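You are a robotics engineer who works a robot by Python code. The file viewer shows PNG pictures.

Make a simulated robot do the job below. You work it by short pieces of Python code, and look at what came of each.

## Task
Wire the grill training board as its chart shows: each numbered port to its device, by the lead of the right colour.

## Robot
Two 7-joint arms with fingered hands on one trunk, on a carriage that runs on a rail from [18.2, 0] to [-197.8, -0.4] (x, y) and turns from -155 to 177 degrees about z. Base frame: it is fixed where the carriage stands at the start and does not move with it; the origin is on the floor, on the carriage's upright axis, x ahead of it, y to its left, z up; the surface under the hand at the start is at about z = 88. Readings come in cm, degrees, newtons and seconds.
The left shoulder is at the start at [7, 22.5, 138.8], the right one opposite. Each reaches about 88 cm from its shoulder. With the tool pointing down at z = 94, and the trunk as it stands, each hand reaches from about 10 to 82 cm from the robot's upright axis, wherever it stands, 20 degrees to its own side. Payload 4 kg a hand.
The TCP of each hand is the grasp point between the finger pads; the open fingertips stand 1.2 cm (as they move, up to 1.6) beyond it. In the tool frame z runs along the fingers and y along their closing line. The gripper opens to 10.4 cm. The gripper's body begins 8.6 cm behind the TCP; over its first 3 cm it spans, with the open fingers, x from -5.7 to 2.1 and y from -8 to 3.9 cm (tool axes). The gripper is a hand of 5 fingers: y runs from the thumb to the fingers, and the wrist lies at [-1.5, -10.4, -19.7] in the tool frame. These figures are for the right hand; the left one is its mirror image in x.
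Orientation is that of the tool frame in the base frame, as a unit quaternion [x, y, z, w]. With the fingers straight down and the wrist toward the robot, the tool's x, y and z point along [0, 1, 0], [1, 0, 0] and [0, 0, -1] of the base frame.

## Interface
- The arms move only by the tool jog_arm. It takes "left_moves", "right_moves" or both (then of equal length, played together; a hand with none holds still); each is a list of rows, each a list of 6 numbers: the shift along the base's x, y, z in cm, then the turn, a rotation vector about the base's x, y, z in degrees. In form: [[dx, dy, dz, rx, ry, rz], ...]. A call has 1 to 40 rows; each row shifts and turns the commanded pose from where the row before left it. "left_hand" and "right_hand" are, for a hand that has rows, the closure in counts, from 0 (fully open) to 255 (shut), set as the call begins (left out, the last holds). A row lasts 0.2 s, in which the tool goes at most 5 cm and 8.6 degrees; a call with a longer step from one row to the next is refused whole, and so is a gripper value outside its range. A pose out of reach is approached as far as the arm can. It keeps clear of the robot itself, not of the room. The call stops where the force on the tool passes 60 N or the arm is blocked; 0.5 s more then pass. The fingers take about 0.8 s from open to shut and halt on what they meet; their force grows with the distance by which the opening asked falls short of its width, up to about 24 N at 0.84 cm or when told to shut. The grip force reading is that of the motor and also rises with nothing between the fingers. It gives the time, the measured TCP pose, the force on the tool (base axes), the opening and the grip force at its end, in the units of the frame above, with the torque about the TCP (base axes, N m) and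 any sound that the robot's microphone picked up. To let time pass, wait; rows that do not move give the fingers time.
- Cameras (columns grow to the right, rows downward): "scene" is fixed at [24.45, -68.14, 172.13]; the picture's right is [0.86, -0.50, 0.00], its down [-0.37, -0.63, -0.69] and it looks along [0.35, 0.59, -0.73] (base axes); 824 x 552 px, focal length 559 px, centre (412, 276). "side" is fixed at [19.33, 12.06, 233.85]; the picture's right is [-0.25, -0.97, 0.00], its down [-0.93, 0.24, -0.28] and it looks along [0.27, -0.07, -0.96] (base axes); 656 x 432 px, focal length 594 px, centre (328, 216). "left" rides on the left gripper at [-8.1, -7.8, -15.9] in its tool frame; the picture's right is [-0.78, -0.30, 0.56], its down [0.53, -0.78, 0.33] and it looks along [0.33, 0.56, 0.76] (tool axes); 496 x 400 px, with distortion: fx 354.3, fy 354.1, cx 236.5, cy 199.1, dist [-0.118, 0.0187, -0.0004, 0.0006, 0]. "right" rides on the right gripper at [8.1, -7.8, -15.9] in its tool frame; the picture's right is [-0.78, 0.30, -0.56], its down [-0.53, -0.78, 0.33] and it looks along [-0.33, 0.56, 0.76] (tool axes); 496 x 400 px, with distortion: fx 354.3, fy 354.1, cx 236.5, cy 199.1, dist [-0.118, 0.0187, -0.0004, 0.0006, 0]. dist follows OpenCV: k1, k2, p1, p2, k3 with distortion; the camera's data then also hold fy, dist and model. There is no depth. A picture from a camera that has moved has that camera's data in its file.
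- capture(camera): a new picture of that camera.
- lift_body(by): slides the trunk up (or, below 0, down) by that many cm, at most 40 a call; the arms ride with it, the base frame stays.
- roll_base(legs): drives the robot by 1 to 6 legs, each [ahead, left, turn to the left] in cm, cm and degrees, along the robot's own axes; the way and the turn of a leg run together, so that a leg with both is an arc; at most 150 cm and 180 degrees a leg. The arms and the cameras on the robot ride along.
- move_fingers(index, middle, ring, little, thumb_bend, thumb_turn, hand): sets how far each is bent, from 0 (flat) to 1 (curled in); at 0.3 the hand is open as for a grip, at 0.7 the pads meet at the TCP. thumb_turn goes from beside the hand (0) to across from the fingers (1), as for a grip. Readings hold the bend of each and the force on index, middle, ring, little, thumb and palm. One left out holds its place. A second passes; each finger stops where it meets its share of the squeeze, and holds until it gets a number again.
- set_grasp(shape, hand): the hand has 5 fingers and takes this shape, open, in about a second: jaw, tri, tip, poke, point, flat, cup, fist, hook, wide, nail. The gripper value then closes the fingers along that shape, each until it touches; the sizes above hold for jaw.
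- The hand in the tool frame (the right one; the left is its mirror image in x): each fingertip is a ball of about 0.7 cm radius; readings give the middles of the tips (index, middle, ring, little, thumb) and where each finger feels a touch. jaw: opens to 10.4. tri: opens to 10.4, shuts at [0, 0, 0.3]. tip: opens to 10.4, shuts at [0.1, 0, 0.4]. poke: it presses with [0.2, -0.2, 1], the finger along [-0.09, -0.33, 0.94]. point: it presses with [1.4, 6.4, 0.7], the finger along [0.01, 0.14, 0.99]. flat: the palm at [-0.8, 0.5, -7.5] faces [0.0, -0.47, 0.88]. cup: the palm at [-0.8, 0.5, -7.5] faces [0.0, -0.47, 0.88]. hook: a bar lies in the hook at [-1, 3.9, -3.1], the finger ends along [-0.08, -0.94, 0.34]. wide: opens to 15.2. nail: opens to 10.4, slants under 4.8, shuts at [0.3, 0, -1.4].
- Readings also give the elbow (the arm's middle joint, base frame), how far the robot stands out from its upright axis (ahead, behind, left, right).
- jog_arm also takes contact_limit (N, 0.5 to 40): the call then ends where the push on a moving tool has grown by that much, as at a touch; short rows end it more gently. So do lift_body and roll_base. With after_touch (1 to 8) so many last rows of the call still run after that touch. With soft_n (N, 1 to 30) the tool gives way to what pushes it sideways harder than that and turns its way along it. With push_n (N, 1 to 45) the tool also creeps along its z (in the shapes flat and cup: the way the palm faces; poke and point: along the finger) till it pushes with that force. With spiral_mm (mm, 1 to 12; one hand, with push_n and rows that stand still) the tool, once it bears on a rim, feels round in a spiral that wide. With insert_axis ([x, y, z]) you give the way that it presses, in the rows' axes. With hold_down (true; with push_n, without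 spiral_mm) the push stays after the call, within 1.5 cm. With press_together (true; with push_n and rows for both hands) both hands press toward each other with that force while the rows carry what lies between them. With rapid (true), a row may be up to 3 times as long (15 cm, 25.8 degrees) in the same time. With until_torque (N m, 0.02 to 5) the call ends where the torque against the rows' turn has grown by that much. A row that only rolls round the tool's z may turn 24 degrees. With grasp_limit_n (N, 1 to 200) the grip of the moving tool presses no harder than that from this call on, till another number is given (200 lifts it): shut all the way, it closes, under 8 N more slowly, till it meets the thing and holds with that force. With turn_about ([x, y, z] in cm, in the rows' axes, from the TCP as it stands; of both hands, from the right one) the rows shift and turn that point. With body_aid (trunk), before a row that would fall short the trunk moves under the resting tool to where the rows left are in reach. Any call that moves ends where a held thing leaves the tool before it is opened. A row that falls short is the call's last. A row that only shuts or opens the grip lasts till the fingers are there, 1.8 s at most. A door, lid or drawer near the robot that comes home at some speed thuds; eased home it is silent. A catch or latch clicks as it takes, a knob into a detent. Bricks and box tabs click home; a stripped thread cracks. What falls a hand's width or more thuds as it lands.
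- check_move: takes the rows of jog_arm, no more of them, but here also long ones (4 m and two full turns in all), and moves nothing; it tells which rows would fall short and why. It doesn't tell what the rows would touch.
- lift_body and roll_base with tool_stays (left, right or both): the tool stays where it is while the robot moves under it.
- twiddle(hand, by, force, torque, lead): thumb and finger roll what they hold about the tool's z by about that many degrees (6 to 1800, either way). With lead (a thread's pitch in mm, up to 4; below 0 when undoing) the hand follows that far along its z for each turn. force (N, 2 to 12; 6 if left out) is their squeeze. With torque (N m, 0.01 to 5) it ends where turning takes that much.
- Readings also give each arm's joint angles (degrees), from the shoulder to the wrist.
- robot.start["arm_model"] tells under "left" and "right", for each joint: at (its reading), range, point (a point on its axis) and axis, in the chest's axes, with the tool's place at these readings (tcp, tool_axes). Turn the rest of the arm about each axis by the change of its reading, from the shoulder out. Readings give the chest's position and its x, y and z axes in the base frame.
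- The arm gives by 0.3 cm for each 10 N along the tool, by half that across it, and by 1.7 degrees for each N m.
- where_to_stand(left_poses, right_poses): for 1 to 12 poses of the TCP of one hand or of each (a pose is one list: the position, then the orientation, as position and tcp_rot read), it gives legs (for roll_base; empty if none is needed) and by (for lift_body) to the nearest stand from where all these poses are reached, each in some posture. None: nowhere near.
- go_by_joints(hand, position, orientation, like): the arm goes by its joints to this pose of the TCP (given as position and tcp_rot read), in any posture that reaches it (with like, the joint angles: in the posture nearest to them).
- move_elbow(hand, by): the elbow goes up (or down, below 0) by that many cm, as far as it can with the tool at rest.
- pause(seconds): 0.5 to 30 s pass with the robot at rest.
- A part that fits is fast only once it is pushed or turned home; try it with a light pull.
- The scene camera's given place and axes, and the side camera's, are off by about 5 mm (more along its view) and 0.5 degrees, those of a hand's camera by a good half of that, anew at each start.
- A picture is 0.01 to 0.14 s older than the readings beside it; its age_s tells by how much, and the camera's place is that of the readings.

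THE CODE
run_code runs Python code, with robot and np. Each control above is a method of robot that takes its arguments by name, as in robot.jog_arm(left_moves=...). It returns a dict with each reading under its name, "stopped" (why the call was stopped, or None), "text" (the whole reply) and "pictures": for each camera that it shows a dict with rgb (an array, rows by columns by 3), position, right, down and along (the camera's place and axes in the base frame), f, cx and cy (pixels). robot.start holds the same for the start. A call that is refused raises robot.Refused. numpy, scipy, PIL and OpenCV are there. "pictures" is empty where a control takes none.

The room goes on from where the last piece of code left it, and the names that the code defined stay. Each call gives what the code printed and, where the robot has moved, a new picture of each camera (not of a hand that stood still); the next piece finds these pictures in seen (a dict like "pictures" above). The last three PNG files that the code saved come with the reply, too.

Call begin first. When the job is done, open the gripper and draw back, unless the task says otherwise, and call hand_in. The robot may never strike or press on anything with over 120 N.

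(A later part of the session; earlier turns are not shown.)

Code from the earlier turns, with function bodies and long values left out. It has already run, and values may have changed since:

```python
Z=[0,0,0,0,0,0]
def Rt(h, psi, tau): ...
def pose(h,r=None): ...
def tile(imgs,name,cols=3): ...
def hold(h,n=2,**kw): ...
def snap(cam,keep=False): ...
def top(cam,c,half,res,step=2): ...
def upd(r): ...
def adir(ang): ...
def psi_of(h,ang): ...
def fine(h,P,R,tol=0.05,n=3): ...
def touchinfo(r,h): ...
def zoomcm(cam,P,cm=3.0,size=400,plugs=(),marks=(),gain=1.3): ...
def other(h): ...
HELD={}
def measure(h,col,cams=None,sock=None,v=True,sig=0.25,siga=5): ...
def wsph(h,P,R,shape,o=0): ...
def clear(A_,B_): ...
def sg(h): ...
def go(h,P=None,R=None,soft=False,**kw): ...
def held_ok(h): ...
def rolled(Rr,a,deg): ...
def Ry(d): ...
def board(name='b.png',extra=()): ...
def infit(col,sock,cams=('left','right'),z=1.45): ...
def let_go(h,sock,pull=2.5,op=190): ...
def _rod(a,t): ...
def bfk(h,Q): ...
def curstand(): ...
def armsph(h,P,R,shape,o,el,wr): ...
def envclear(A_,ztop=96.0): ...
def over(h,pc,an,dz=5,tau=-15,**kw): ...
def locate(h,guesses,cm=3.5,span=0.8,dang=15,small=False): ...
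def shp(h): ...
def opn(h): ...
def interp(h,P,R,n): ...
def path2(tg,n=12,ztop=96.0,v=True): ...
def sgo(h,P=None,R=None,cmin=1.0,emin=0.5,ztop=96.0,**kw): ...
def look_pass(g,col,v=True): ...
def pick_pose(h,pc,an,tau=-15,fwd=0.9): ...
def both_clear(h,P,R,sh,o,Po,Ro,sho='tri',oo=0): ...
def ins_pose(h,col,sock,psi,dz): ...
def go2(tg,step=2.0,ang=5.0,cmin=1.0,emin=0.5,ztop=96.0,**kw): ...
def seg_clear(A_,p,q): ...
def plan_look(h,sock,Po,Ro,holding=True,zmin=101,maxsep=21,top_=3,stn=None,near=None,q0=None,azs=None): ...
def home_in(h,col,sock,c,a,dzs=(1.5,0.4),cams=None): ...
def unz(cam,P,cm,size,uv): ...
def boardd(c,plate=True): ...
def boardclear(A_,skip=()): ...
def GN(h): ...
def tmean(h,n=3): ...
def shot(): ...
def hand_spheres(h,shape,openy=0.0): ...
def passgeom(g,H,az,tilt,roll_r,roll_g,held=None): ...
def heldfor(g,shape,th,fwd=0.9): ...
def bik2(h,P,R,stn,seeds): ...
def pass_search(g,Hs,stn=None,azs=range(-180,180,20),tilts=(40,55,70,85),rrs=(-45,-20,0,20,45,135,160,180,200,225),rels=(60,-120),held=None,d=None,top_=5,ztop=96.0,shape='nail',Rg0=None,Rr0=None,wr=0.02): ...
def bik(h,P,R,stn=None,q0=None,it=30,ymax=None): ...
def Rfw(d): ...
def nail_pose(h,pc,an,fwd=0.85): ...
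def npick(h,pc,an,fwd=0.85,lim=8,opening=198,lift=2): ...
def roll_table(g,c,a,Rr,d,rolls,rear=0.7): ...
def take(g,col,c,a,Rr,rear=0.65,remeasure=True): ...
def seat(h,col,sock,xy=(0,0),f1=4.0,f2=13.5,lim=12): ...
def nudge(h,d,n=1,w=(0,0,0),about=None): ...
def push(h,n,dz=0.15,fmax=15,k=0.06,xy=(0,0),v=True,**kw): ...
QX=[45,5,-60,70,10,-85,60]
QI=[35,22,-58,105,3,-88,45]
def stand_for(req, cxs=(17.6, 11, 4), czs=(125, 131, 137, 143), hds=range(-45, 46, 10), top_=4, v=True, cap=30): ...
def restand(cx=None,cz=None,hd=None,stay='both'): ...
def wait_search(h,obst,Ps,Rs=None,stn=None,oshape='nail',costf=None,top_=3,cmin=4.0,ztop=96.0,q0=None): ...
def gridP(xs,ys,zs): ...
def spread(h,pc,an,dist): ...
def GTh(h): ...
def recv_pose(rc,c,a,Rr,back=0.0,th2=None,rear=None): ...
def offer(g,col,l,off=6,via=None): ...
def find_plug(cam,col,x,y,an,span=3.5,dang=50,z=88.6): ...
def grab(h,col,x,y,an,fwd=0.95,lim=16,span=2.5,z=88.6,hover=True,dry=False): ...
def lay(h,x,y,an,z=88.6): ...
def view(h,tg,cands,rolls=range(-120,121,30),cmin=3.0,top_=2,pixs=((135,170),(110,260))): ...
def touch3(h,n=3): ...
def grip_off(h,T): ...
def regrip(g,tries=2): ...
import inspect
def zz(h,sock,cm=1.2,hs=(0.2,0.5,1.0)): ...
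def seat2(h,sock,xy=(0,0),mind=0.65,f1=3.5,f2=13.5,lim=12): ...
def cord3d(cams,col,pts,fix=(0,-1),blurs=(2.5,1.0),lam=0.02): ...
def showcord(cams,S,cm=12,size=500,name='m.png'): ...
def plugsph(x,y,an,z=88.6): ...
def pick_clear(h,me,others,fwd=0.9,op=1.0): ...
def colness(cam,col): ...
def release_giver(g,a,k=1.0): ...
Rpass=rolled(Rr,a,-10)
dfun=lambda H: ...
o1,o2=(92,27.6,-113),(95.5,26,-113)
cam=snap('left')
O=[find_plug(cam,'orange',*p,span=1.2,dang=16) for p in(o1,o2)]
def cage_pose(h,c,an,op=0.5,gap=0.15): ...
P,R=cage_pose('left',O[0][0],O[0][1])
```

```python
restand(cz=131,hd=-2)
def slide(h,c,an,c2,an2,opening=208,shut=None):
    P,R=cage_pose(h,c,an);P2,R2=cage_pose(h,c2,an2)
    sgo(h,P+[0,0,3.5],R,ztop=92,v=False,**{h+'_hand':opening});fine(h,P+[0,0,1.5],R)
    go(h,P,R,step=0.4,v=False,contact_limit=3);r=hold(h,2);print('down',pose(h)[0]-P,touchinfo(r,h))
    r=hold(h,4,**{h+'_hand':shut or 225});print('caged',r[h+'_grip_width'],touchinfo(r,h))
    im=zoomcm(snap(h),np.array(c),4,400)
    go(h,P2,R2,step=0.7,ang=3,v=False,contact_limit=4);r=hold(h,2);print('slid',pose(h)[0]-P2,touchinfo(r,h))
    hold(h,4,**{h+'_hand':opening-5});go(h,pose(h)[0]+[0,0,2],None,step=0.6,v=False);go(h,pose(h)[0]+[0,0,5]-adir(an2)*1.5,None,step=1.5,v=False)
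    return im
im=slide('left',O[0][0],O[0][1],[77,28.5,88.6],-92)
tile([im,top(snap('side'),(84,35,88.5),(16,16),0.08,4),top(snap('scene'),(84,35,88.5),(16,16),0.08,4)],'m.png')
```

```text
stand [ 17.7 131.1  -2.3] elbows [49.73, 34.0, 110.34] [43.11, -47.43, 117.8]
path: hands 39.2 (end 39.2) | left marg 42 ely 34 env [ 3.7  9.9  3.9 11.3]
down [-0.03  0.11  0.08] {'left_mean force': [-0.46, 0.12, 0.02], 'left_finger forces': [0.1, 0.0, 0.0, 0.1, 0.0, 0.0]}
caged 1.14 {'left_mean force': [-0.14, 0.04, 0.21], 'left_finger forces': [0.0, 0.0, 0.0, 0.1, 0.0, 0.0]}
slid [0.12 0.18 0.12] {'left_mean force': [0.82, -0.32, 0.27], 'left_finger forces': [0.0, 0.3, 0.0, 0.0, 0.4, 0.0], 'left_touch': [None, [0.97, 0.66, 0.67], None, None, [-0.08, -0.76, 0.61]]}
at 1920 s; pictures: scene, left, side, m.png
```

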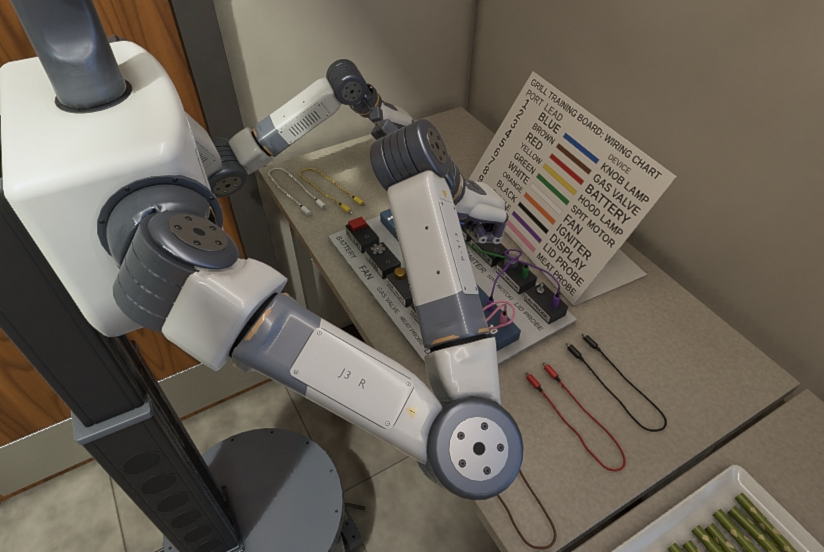

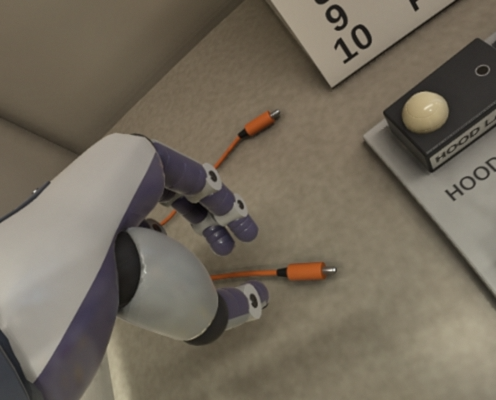

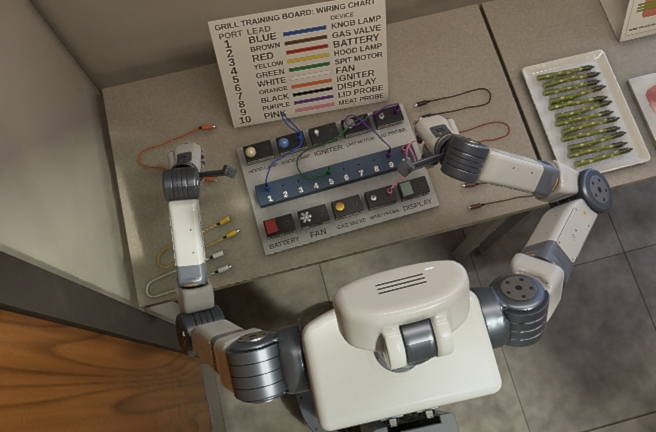

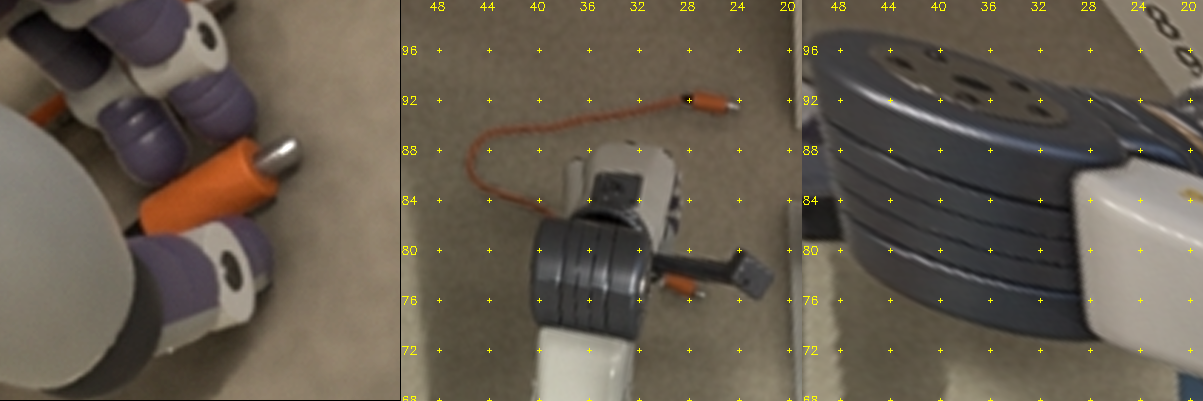

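```python
cam=snap('left');c2,an2,sc=find_plug(cam,'orange',92,26.3,-100,span=1.5);print(c2,an2,sc)
sgo('left',[c2[0]-1,c2[1]+2,96],Rt('left',psi_of('left',an2),0),ztop=92,v=False)
cam=snap('left');c2,an2,sc=find_plug(cam,'orange',c2[0],c2[1],an2,span=1.0);print(c2,an2,sc)
im=slide('left',c2,an2,[81.5,28.5,88.6],-88)
tile([im,top(snap('side'),(80,35,88.5),(16,16),0.08,4),top(snap('left'),(80,35,88.5),(16,16),0.08,4)],'m.png')
```

```text
[91.9  26.32 88.6 ] -97.50474720950805 247.36752319335938
path: hands 36.6 (end 40.0) | left marg 34 ely 36 env [6.9 9.1 5.8 9.7]
[91.79 26.28 88.6 ] -99.47127226193342 274.30426025390625
path: hands 38.7 (end 38.7) | left marg 40 ely 32 env [ 3.7  8.2  3.3 13.5]
  >> stopped in row 4 (left hand): the force on the tool changed by as much as was asked; the commanded pose now lies on the row's line, as far along as the tool got
STOPPED stopped in row 4 (left hand): the force on the tool changed by as much as was asked; the commanded pose now lies on the row's line, as far along as the tool got
Traceback (most recent call last):
  File "code265", line 4, in <module>
    im=slide('left',c2,an2,[81.5,28.5,88.6],-88)
  File "code264", line 5, in slide
    go(h,P,R,step=0.4,v=False,contact_limit=3);r=hold(h,2);print('down',pose(h)[0]-P,touchinfo(r,h))
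    ~~^^^^^^^^^^^^^^^^^^^^^^^^^^^^^^^^^^^^^^^^
  File "code48", line 5, in go
    if r['stopped'] and not soft: raise RuntimeError('stopped: '+r['stopped'])
                                  ^^^^^^^^^^^^^^^^^^^^^^^^^^^^^^^^^^^^^^^^^^^^
RuntimeError: stopped: stopped in row 4 (left hand): the force on the tool changed by as much as was asked; the commanded pose now lies on the row's line, as far along as the tool got
at 1930 s; pictures: scene, left, side
```

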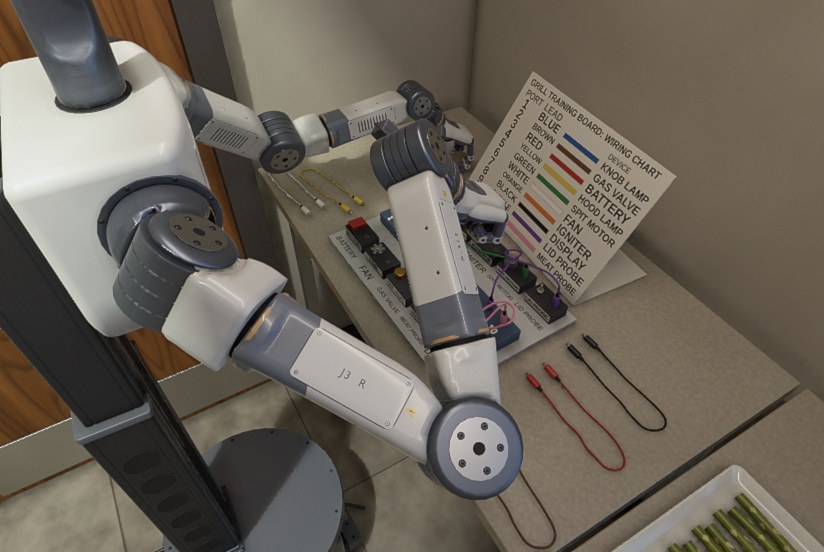

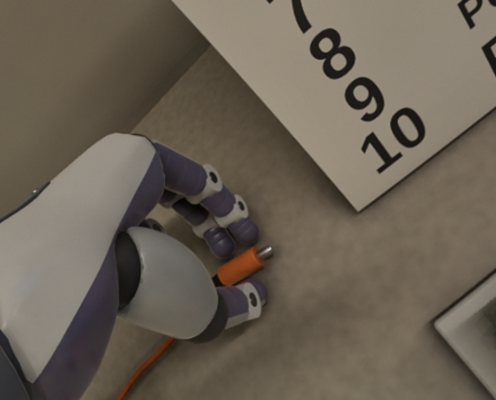

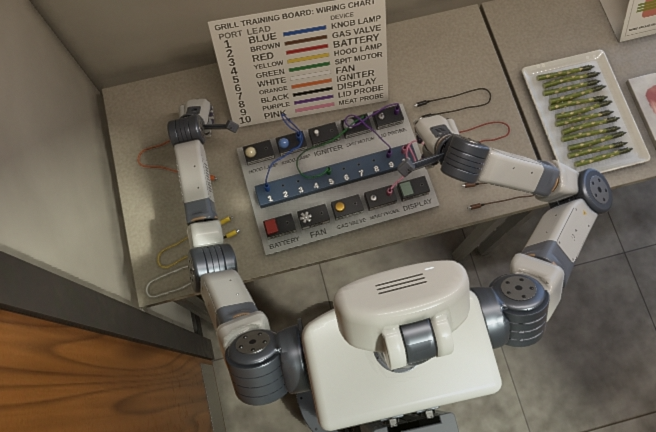

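```python
P,R=cage_pose('left',c2,an2);r=hold('left',2);print(pose('left')[0]-P,touchinfo(r,'left'))
if r['left_mean force'][2]>0.8 or pose('left')[0][2]<P[2]: upd(robot.jog_arm(left_moves=[[0,0,0.15,0,0,0],Z,Z]))
r=hold('left',4,left_hand=225);print(pose('left')[0]-P,touchinfo(r,'left'))
P2,R2=cage_pose('left',[81.5,28.5,88.6],-88,gap=0.22)
go('left',P2,R2,step=0.7,ang=3,v=False,contact_limit=4);r=hold('left',2);print('slid',pose('left')[0]-P2,touchinfo(r,'left'))
hold('left',4,left_hand=203);go('left',pose('left')[0]+[0,0,2],None,step=0.6,v=False);go('left',pose('left')[0]+[-3,4,8],None,step=1.5,v=False)
tile([top(snap('side'),(80,35,88.5),(16,16),0.08,4),top(snap('left'),(80,35,88.5),(16,16),0.08,4)],'m.png')
```

```text
[-0.09  0.17  0.06] {'left_mean force': [0.13, -0.25, -0.19], 'left_finger forces': [0.0, 0.0, 0.1, 0.0, 0.0, 0.0]}
[-0.09  0.17  0.1 ] {'left_mean force': [0.24, -0.11, 0.67], 'left_finger forces': [0.4, 0.2, 0.1, 0.0, 0.2, 0.0], 'left_touch': [[-0.78, 0.67, 0.54], None, None, None, None]}
slid [ 0.07  0.02 -0.17] {'left_mean force': [0.03, -0.14, 0.28], 'left_finger forces': [0.0, 0.4, 0.1, 0.0, 0.1, 0.1], 'left_touch': [None, [0.86, 0.64, 0.61], None, None, None]}
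at 1946 s; pictures: scene, left, side, m.png
```

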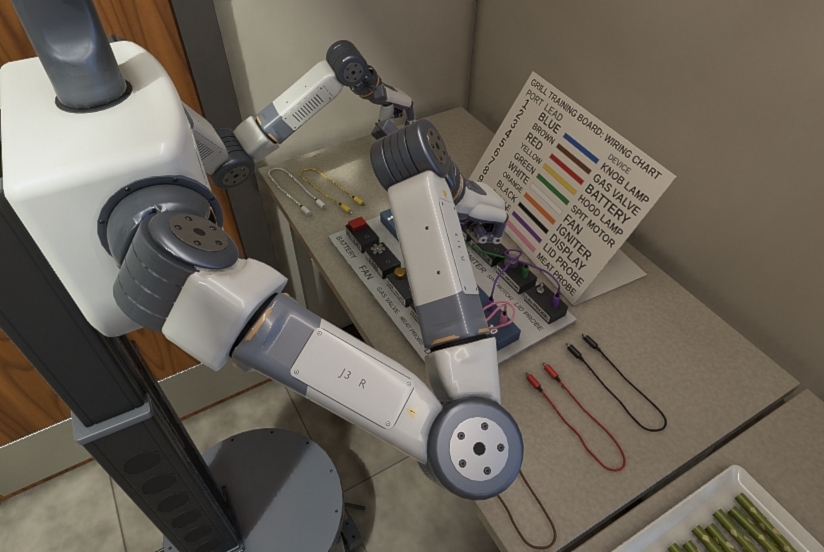

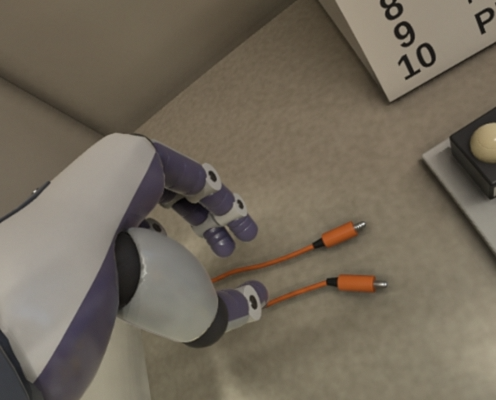

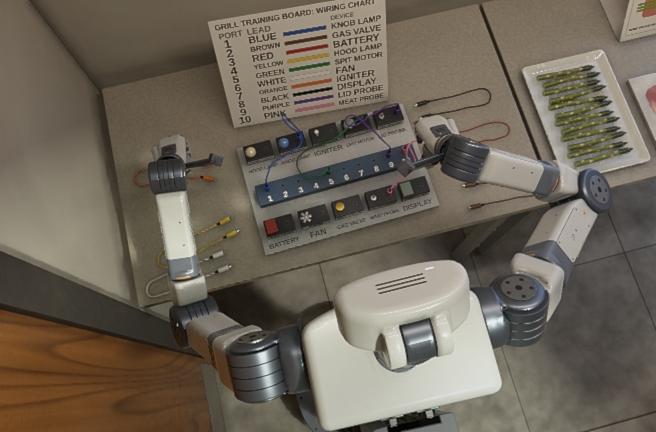

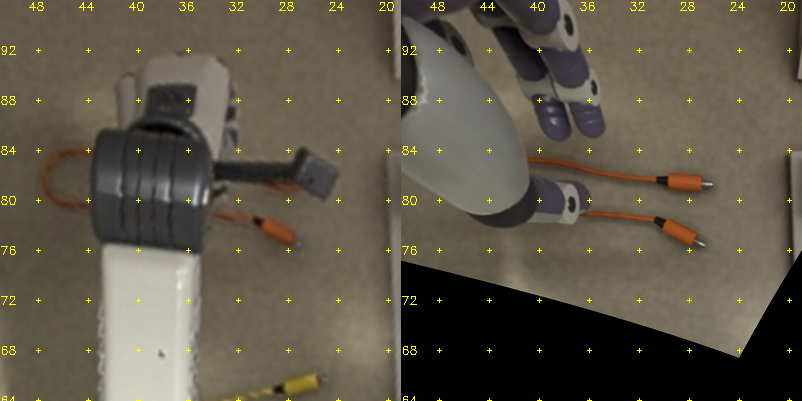

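```python
cam=snap('left');c1,an1,sc=find_plug(cam,'orange',77.4,28.6,-120,span=1.0);print(c1,an1,sc)
im=slide('left',c1,an1,[73.5,29,88.6],-80,shut=230)
go('left',pose('left')[0]+[0,3,5],None,v=False)
cam=snap('left');O=[find_plug(cam,'orange',*p,span=2) for p in((73.5,29,-95),(81.4,28.3,-93))];print(O)
tile([im,top(cam,(80,35,88.5),(16,16),0.08,4)],'m.png')
```

```text
[77.39 28.66 88.6 ] -117.8194522533208 274.1819152832031
path: hands 37.8 (end 40.2) | left marg 30 ely 38 env [ 3.7  6.6 11.2  7.3]
down [ 0.04  0.06 -0.03] {'left_mean force': [0.41, -0.1, 1.72], 'left_finger forces': [1.9, 0.0, 0.0, 0.0, 0.1, 0.1], 'left_touch': [[-0.87, 1.7, 1.2], None, None, None, None]}
caged 1.08 {'left_mean force': [0.32, -0.09, 2.0], 'left_finger forces': [3.7, 2.4, 0.1, 0.0, 5.2, 0.0], 'left_touch': [[-0.86, 0.74, 0.51], [0.76, 0.63, 0.4], None, None, [-0.04, -0.68, 0.43]]}
slid [ 0.01  0.1  -0.12] {'left_mean force': [0.96, 0.02, 2.84], 'left_finger forces': [1.0, 0.9, 0.1, 0.0, 2.4, 0.0], 'left_touch': [[-0.81, 0.78, 0.72], [0.88, 0.6, 0.53], None, None, [-0.32, -1.23, 0.87]]}
[(array([73.51, 28.87, 88.6 ]), np.float64(-90.34808944393775), np.float64(288.40704345703125)), (array([81.43, 28.33, 88.6 ]), np.float64(-94.58407785351055), np.float64(259.5167541503906))]
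at 1963 s; pictures: scene, left, side, m.png
```

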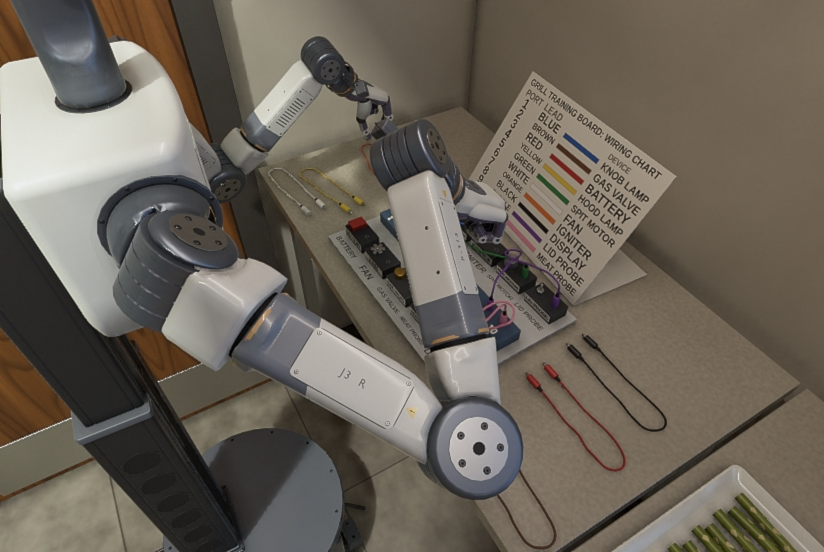

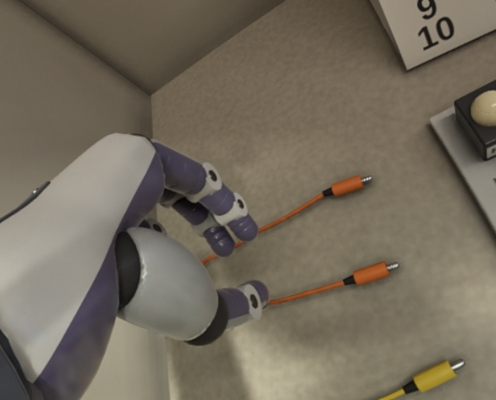

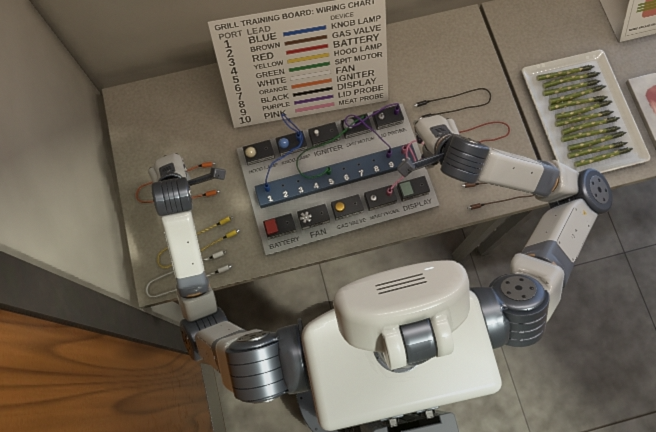

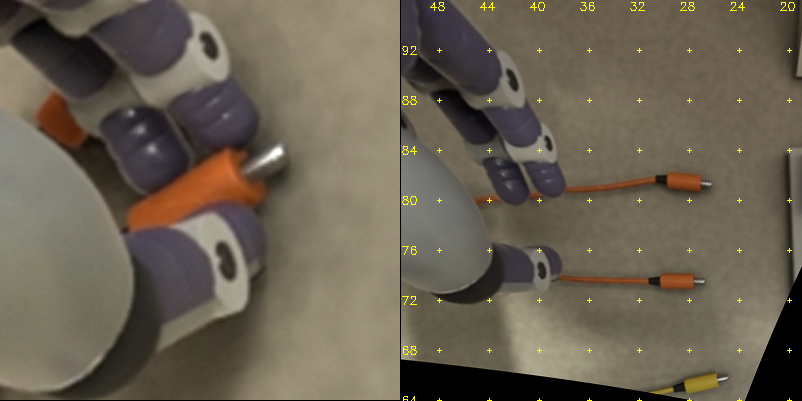

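```python
go2({'left':([64,30,112],Rt('left',0,0)),'right':([64,-8,116],Rt('right',0,0))})
restand(cz=137,hd=20)
go2({'left':([57,38,110],Rt('left',-10,0)),'right':([68,12,113],Rt('right',5,0))})
restand(cz=135,hd=33)
ob=[(lambda x:(x[0]+[0,0,dz],x[1]))(nail_pose('right',O[0][0],O[0][1],0.9)) for dz in(0,8)]
w=wait_search('left',ob,gridP((50,54,58,62),(36,40,44),(96,100,104,108)),Rs=[Rpass,pose('left')[1]],cmin=3.5)
```

```text
path: hands 17.4 (end 17.4) | left marg 1 ely 41 env [10.2 13.8 20.4  4.7] | right marg 6 ely -41 env [24.6 19.5 31.8 53.5]
  >> left hand out of reach, approached as far as the arm can: row 1
  >> left hand out of reach, approached as far as the arm can: row 1
left p [ 64.06  30.11 111.99] z [-0.    0.01 -1.  ] y [ 1.  0. -0.] F [-0.2, 0.9, 0.1] w 2.03 gf 0.0 q [20.4, 33.0, 7.8, 134.0, 35.6, -114.7, 19.9] elb [38.0, 40.56, 105.27] stop: None
right p [ 64.19  -7.97 116.02] z [ 0.  0. -1.] y [ 1. -0.  0.] F [0.3, -0.1, -0.1] w 2.3 gf 0.0 q [81.2, 32.1, -71.5, 127.2, 53.9, -103.4, 82.3] elb [52.76, -40.3, 126.83] stop: None
  >> left hand out of reach, approached as far as the arm can: row 1
  >> cut short: leg 1
  >> cut short: leg 1
  >> cut short: leg 1
  >> cut short: leg 1
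  >> cut short: leg 1
stand [ 17.6 136.8  19.1] elbows [31.82, 36.4, 109.07] [57.23, -40.82, 131.18]
path: hands 8.4 (end 8.4) | left marg 13 ely 39 env [20.9 18.  31.1  6.6] | right marg -1 ely -21 env [25.7 17.7 26.8 34.2]
left p [ 56.87  38.07 109.93] z [-0.    0.01 -1.  ] y [ 0.99  0.17 -0.  ] F [0.8, -0.4, 0.4] w 2.03 gf 0.0 q [17.3, 22.1, -5.6, 126.0, 24.6, -101.1, 11.0] elb [23.55, 39.1, 107.43] stop: None
right p [ 68.08  11.92 112.89] z [ 0. -0. -1.] y [1.   0.09 0.  ] F [-0.2, 0.7, 0.0] w 2.3 gf 0.1 q [72.4, 25.9, -79.0, 115.0, 39.2, -104.0, 92.6] elb [64.57, -21.32, 127.72] stop: None
stand [ 17.7 135.   33.1] elbows [25.63, 32.39, 105.91] [68.09, -20.17, 127.04]
1.0 [ 62.  44. 104.] z [-0.  0. -1.] marg 28 env 4.4 clr 3.8 [ 32.  11. -18.  97.  22. -87.  -0.] [ 24.  38. 108.]
1.1 [ 54.  40. 100.] z [-0.  0. -1.] marg 28 env 7.7 clr 5.4 [ 15.  14. -16. 114.  20. -87.   1.] [ 16.  35. 104.]
1.2 [ 58.  44. 100.] z [-0.  0. -1.] marg 31 env 3.7 clr 5.3 [ 23.  12. -15. 102.  22. -84.  -3.] [ 20.  36. 105.]
at 1988 s; pictures: scene, right, left, side
```

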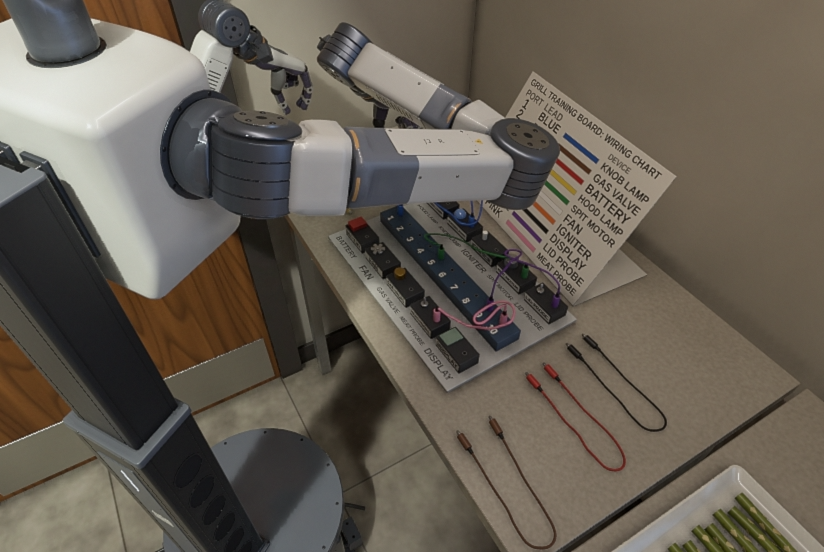

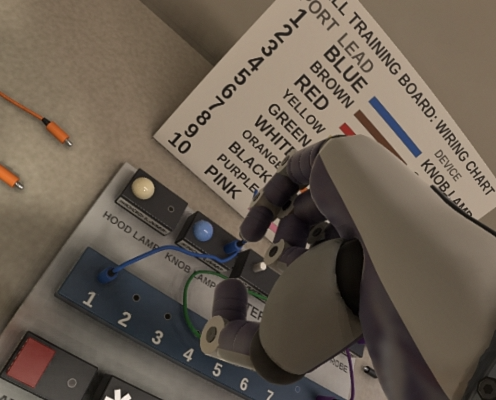

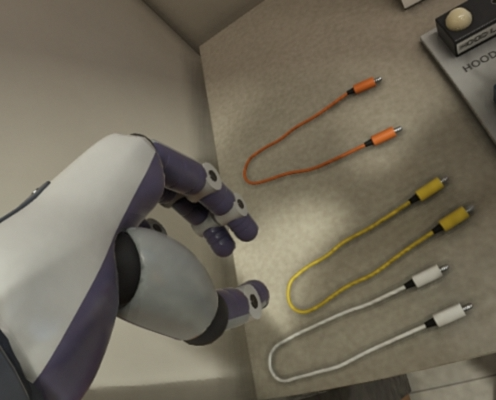

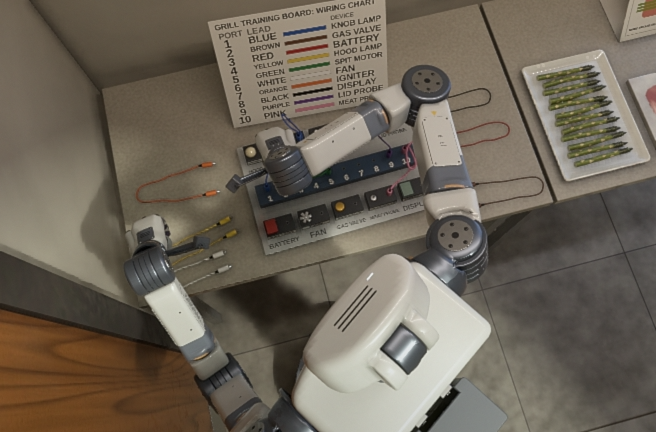

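```python
sgo('left',w[1][1]+[0,0,1],w[1][2],v=False)
P,R=nail_pose('right',O[0][0],O[0][1],0.88)
sgo('right',[P[0],P[1]-2,105],R,v=False)
cA=grab('right','orange',*O[0][0][:2],O[0][1],fwd=0.88,span=1.0)
```

```text
path: hands 8.4 (end 15.5) | left marg 11 ely 38 env [11.9 20.3 38.2  7.2]
path: hands 10.8 (end 10.8) | right marg 7 ely -7 env [17.7 11.8 19.  19.7]
path: hands 6.2 (end 6.2) | right marg 18 ely -6 env [ 6.5  5.7 14.4 18.7]
plug [73.38 28.78 88.6 ] -90.1 303 [('plate', 3.5), ('hood', 5.37)]
low [-0.19  0.08  0.4 ] {'right_mean force': [0.01, -0.09, -0.11], 'right_finger forces': [0.0, 0.1, 0.0, 0.0, 0.1, 0.1]}
down [-0.1   0.06 -0.08] {'right_mean force': [0.42, -0.38, 1.55], 'right_finger forces': [3.1, 0.0, 0.0, 0.1, 0.5, 0.0], 'right_touch': [[0.6, 1.53, -0.77], None, None, None, [0.22, -1.86, -0.76]]}
shut [-0.12  0.01 -0.08] 0.84 5.2 {'right_mean force': [1.02, -0.32, 3.4], 'right_finger forces': [8.2, 0.0, 0.0, 0.0, 4.9, 0.0], 'right_touch': [[0.62, 0.59, -1.14], None, None, None, [0.36, -1.02, -1.4]]}
lifted 0.37 16.0 {'right_mean force': [-0.03, -0.03, -0.12], 'right_finger forces': [16.5, 0.0, 0.1, 0.1, 15.9, 0.0], 'right_touch': [[0.34, 0.26, -1.23], None, None, None, [0.15, -0.95, -1.26]]} (array([ 1.14, -0.18, -1.33]), array([-1.,  0.,  0.]))
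at 2003 s; pictures: scene, right, left, side, m.png
```

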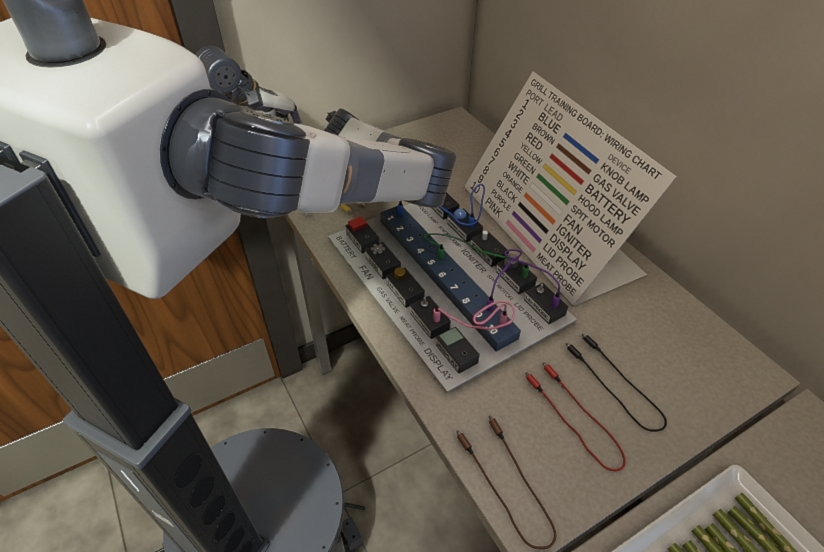

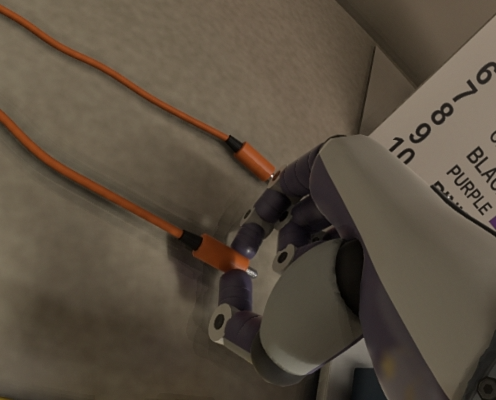

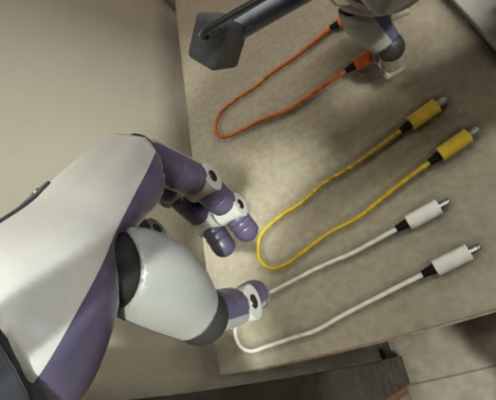

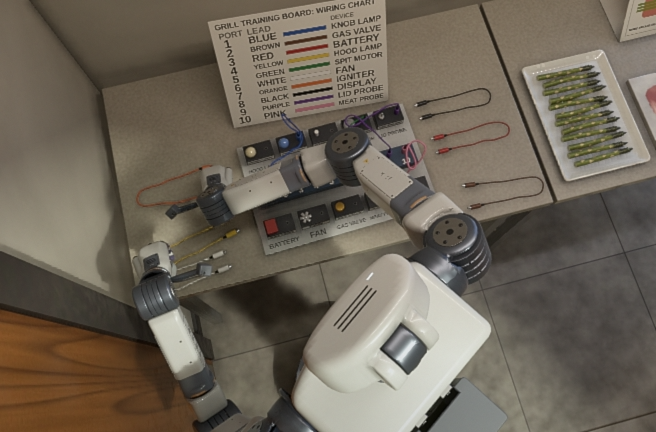

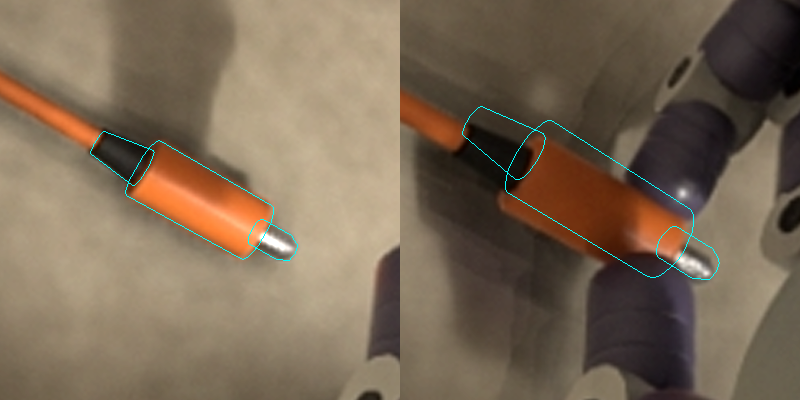

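```python
HELD['right']=(np.array([1.2,-0.6,-1.2]),np.array([-1.,0,0]))
l=(np.array([73,30,95.5]),-62,50,30,157)
c,a,Rr=offer('right','orange',l,via=np.array([0,0,0.]))
```

```text
path: hands 4.9 (end 5.4) | right marg 28 ely -5 env [ 1.4  3.9 12.8 17.8]
path: hands 5.5 (end 18.5) | right marg 29 ely -5 env [ 4.8  4.8 10.1 17.9]
right p [73.15 30.06 93.69] z [-0.62  0.34 -0.7 ] y [ 0.69  0.66 -0.29] F [-0.2, 0.2, 0.1] w 0.3 gf 15.3 q [53.8, 26.7, -69.1, 62.8, 89.4, -43.8, 28.3] elb [64.74, -12.22, 117.36] stop: None
right gf 15.7 touch [[0.26, 0.26, -1.03], None, None, None, [0.26, -0.95, -1.28]]
path: hands 8.8 (end 8.8) | left marg 27 ely 36 env [12.  17.2 28.1  5.5]
path: hands 4.1 (end 4.1) | left marg 34 ely 37 env [11.2 13.1 22.9  5.8]
left p [ 69.98  32.41 101.11] z [ 0.4  -0.36 -0.84] y [0.92 0.12 0.38] F [0.7, -0.8, -0.5] w 2.72 gf 0.1 q [26.2, 11.9, -28.7, 89.0, 45.1, -46.0, 1.1] elb [21.68, 36.77, 106.02] stop: None
meas tip [73.94 28.68 94.16] axis [ 0.44 -0.7  -0.57]  [[18.7, 5.7, 3.6], [14.7, 2.7, 2.7]] nref [0, 0] tool [ 1.12 -0.64 -1.04] [-0.99  0.02 -0.11] gf 15.3
c [72.96 30.24 95.44] cord [-0.38  0.8  -0.46] 1.5 angle to rear 62
-20 clr 0.17 cord -5 96 marg 27 | -10 clr 0.08 cord -14 96 marg 29 | 0 clr -0.01 cord -23 98 marg 32 | 10 clr -0.10 cord -31 99 marg 36 | 20 clr -0.18 cord -40 101 marg 36 |
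at 2016 s; pictures: scene, right, left, side, m.png
```

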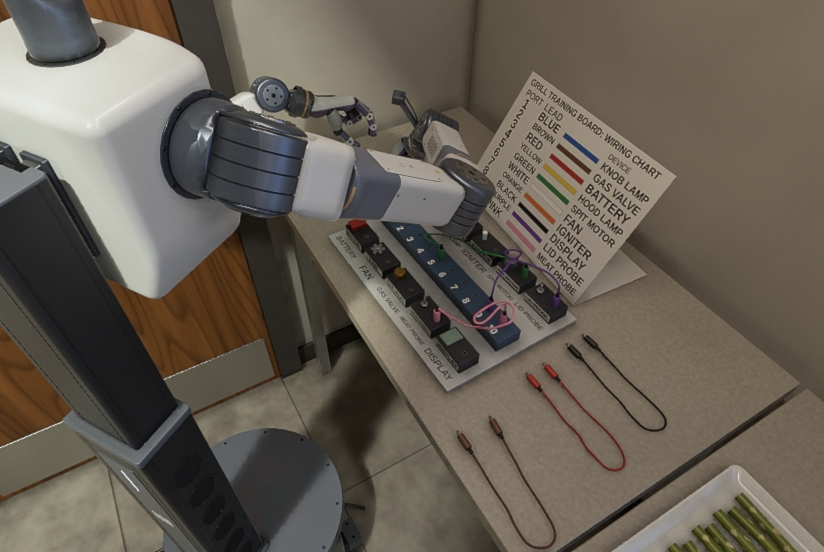

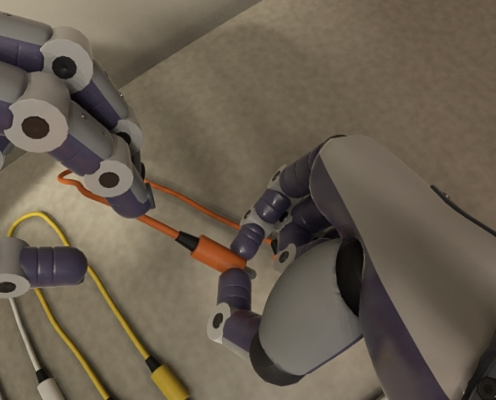

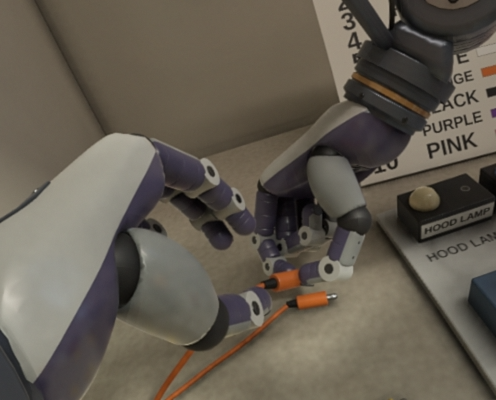

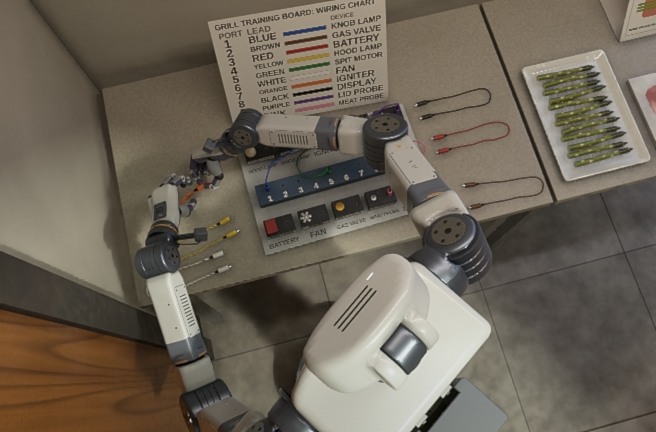

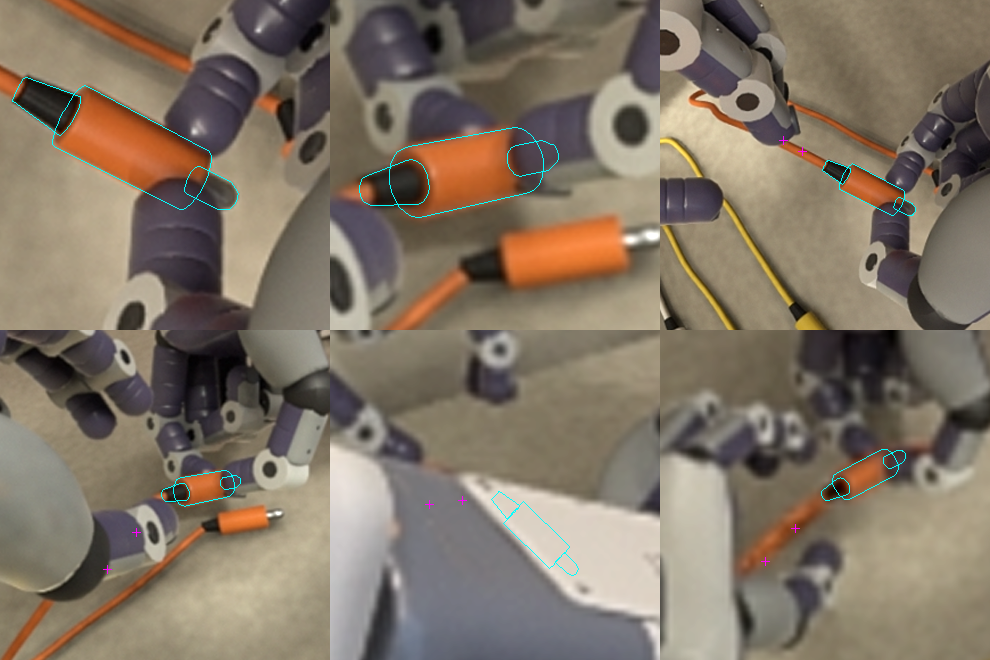

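```python
def handover(g,col,c,a,Rr,roll,rear=0.58):
    rc=other(g);P_,R_=recv_pose(rc,c,a,rolled(Rr,a,roll),rear=rear);sgo(rc,P_-5*R_[:,2],R_,v=False,ztop=92)
    ok,c,a,ims=take(g,col,c,a,rolled(Rr,a,roll),rear=rear);ok2=ok and regrip(g);print(ok,ok2)
    if ok2:
        release_giver(g,a);c,a,tip,im2=measure(rc,col,[rc,g]);ims=ims[2:]+im2
    tile(ims,'m.png');return ok2,c,a
ok,c,a=handover('right','orange',c,a,Rr,-11)
if ok:
    cam=snap('right');cB,anB,sc=find_plug(cam,'orange',76,29,-90,3);print(cB,anB,sc)
```

```text
path: hands 3.9 (end 4.4) | left marg 33 ely 37 env [10.3 14.1 22.5  7.9]
meas tip [73.92 28.76 94.06] axis [ 0.45 -0.65 -0.61]  [[19.6, 5.9, 3.7], [14.6, 2.4, 2.7]] nref [0, 1] tool [ 1.12 -0.67 -0.99] [-1.    0.06 -0.07] gf 15.6
moved [-0.05 -0.02 -0.01]
clr 0.01
closed [3.1, 2.5, 0.0, 0.1, 3.7, 0.1] [[-0.52, 0.47, 0.66], [0.72, 0.54, 0.26], None, None, [0.01, -0.49, 0.39]] giver [15.7, 0.0, 0.1, 0.0, 15.0, 0.0] [[0.25, 0.21, -0.99], None, None, None, [0.24, -1.0, -1.33]]
touch [[-0.54, 0.5, 0.7], [0.73, 0.6, 0.3], [0.06, -0.49, 0.39]] centre [0.3  0.16] mid-index 0.10
True True
[('table', 4.0), ('hood_f', 3.95), ('hood_f', 3.88)] [4.0, 4.9, 4.9]
released 5.3 [1.6, 3.1, 0.0, 0.0, 4.3, 0.0] [[-0.57, 0.41, 0.57], [0.66, 0.64, 0.27], None, None, [0.09, -0.49, 0.34]]
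held 5.6 [2.1, 3.5, 0.0, 0.0, 5.1, 0.0] [[-0.51, 0.51, 0.58], [0.72, 0.63, 0.31], None, None, [0.1, -0.53, 0.31]]
meas tip [73.88 28.85 93.88] axis [ 0.44 -0.71 -0.55]  [[9.8, 5.6, 2.4], [13.8, 7.4, 0.9]] nref [0, 0] tool [-0.18  0.19  1.02] [-0.45 -0.01  0.89] gf 6.0
[75.27 29.01 88.6 ] -96.47646450087986 283.6531677246094
at 2032 s; pictures: scene, right, left, side, m.png
```

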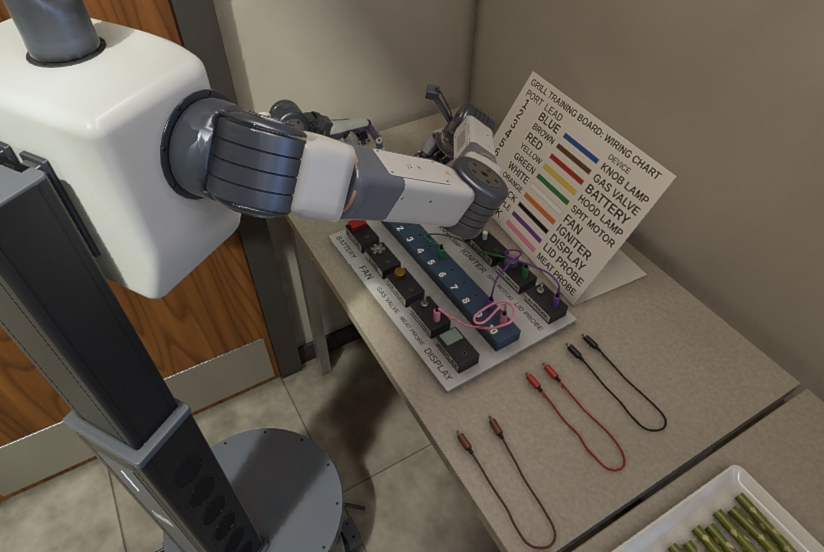

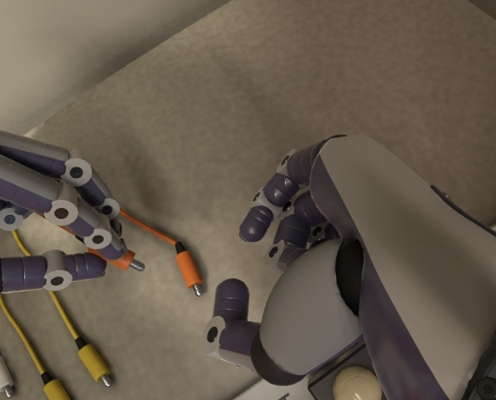

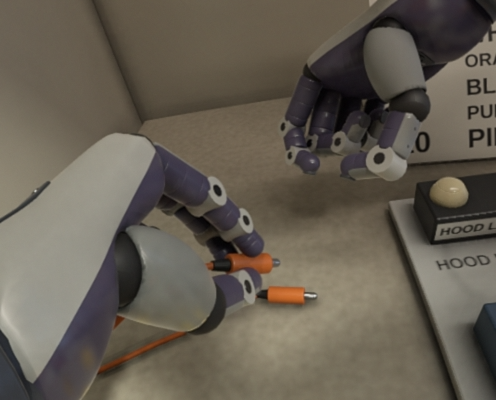

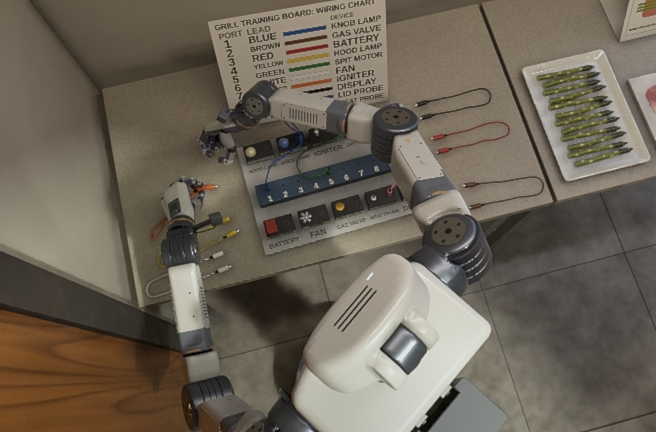

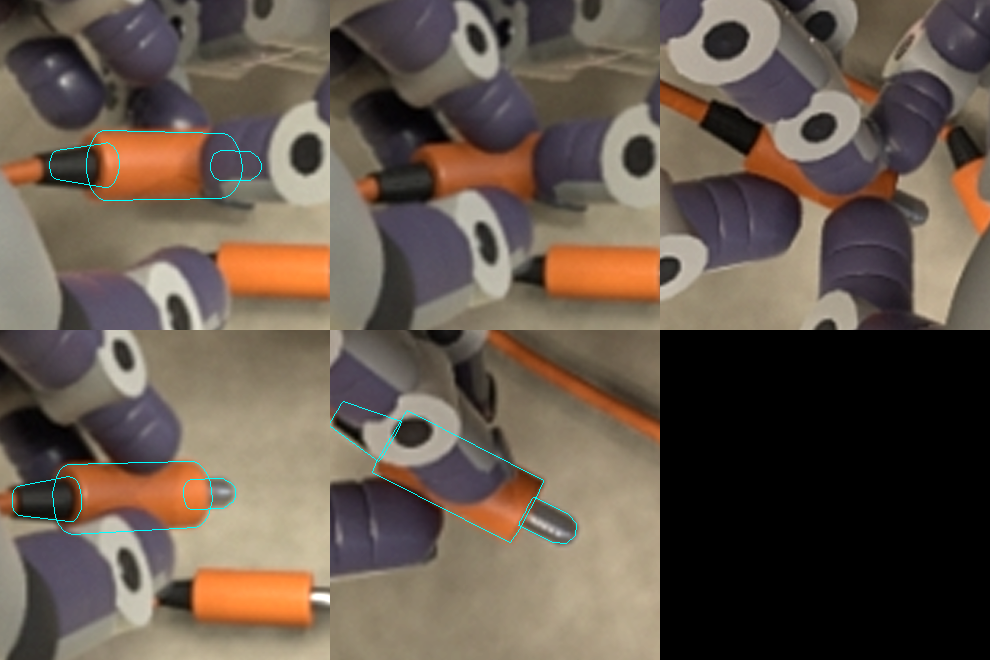

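```python
sgo('right',[74,14,108],Rt('right',10,0),v=False,ztop=97)
sgo('left',[77,35,103],Rpass,step=1.2,ztop=92,v=False)
sgo('left',[80,39,108],Rpass,step=1.2,ztop=92);held_ok('left')
sgo('right',[71,20,102],Rt('right',0,0),v=False,ztop=97);hold('left',6)
cam=snap('right');cB,anB,sc=find_plug(cam,'orange',78,30,-90,5);print(cB,anB,sc)
Pn,Rn_=nail_pose('right',cB,anB,0.88);print(bik2('right',Pn,Rn_,None,[QX,QI])['marg'])
```

```text
path: hands 6.3 (end 11.3) | right marg 23 ely -14 env [ 6.7  0.8  5.1 27.7]
path: hands 7.7 (end 7.7) | left marg 31 ely 38 env [ 6.4 11.1 18.7  6.7]
path: hands 7.7 (end 10.6) | left marg 27 ely 38 env [13.7 17.8 20.4  4.8]
left p [ 79.87  38.96 107.97] z [ 0.35 -0.37 -0.86] y [0.93 0.27 0.26] F [0.2, 1.1, -0.5] w 0.53 gf 5.8 q [47.9, 3.0, -24.6, 64.2, 42.0, -53.5, 7.0] elb [33.06, 38.0, 113.84] stop: None
left gf 6.0 touch [[-0.48, 0.46, 0.61], [0.78, 0.62, 0.34], None, None, [0.04, -0.46, 0.25]]
path: hands 5.7 (end 5.7) | right marg 21 ely -12 env [14.7  5.8 18.8 25.5]
[77.05 28.86 88.6 ] -96.11836097869565 285.22216796875
[27.97]
at 2049 s; pictures: scene, right, left, side
```

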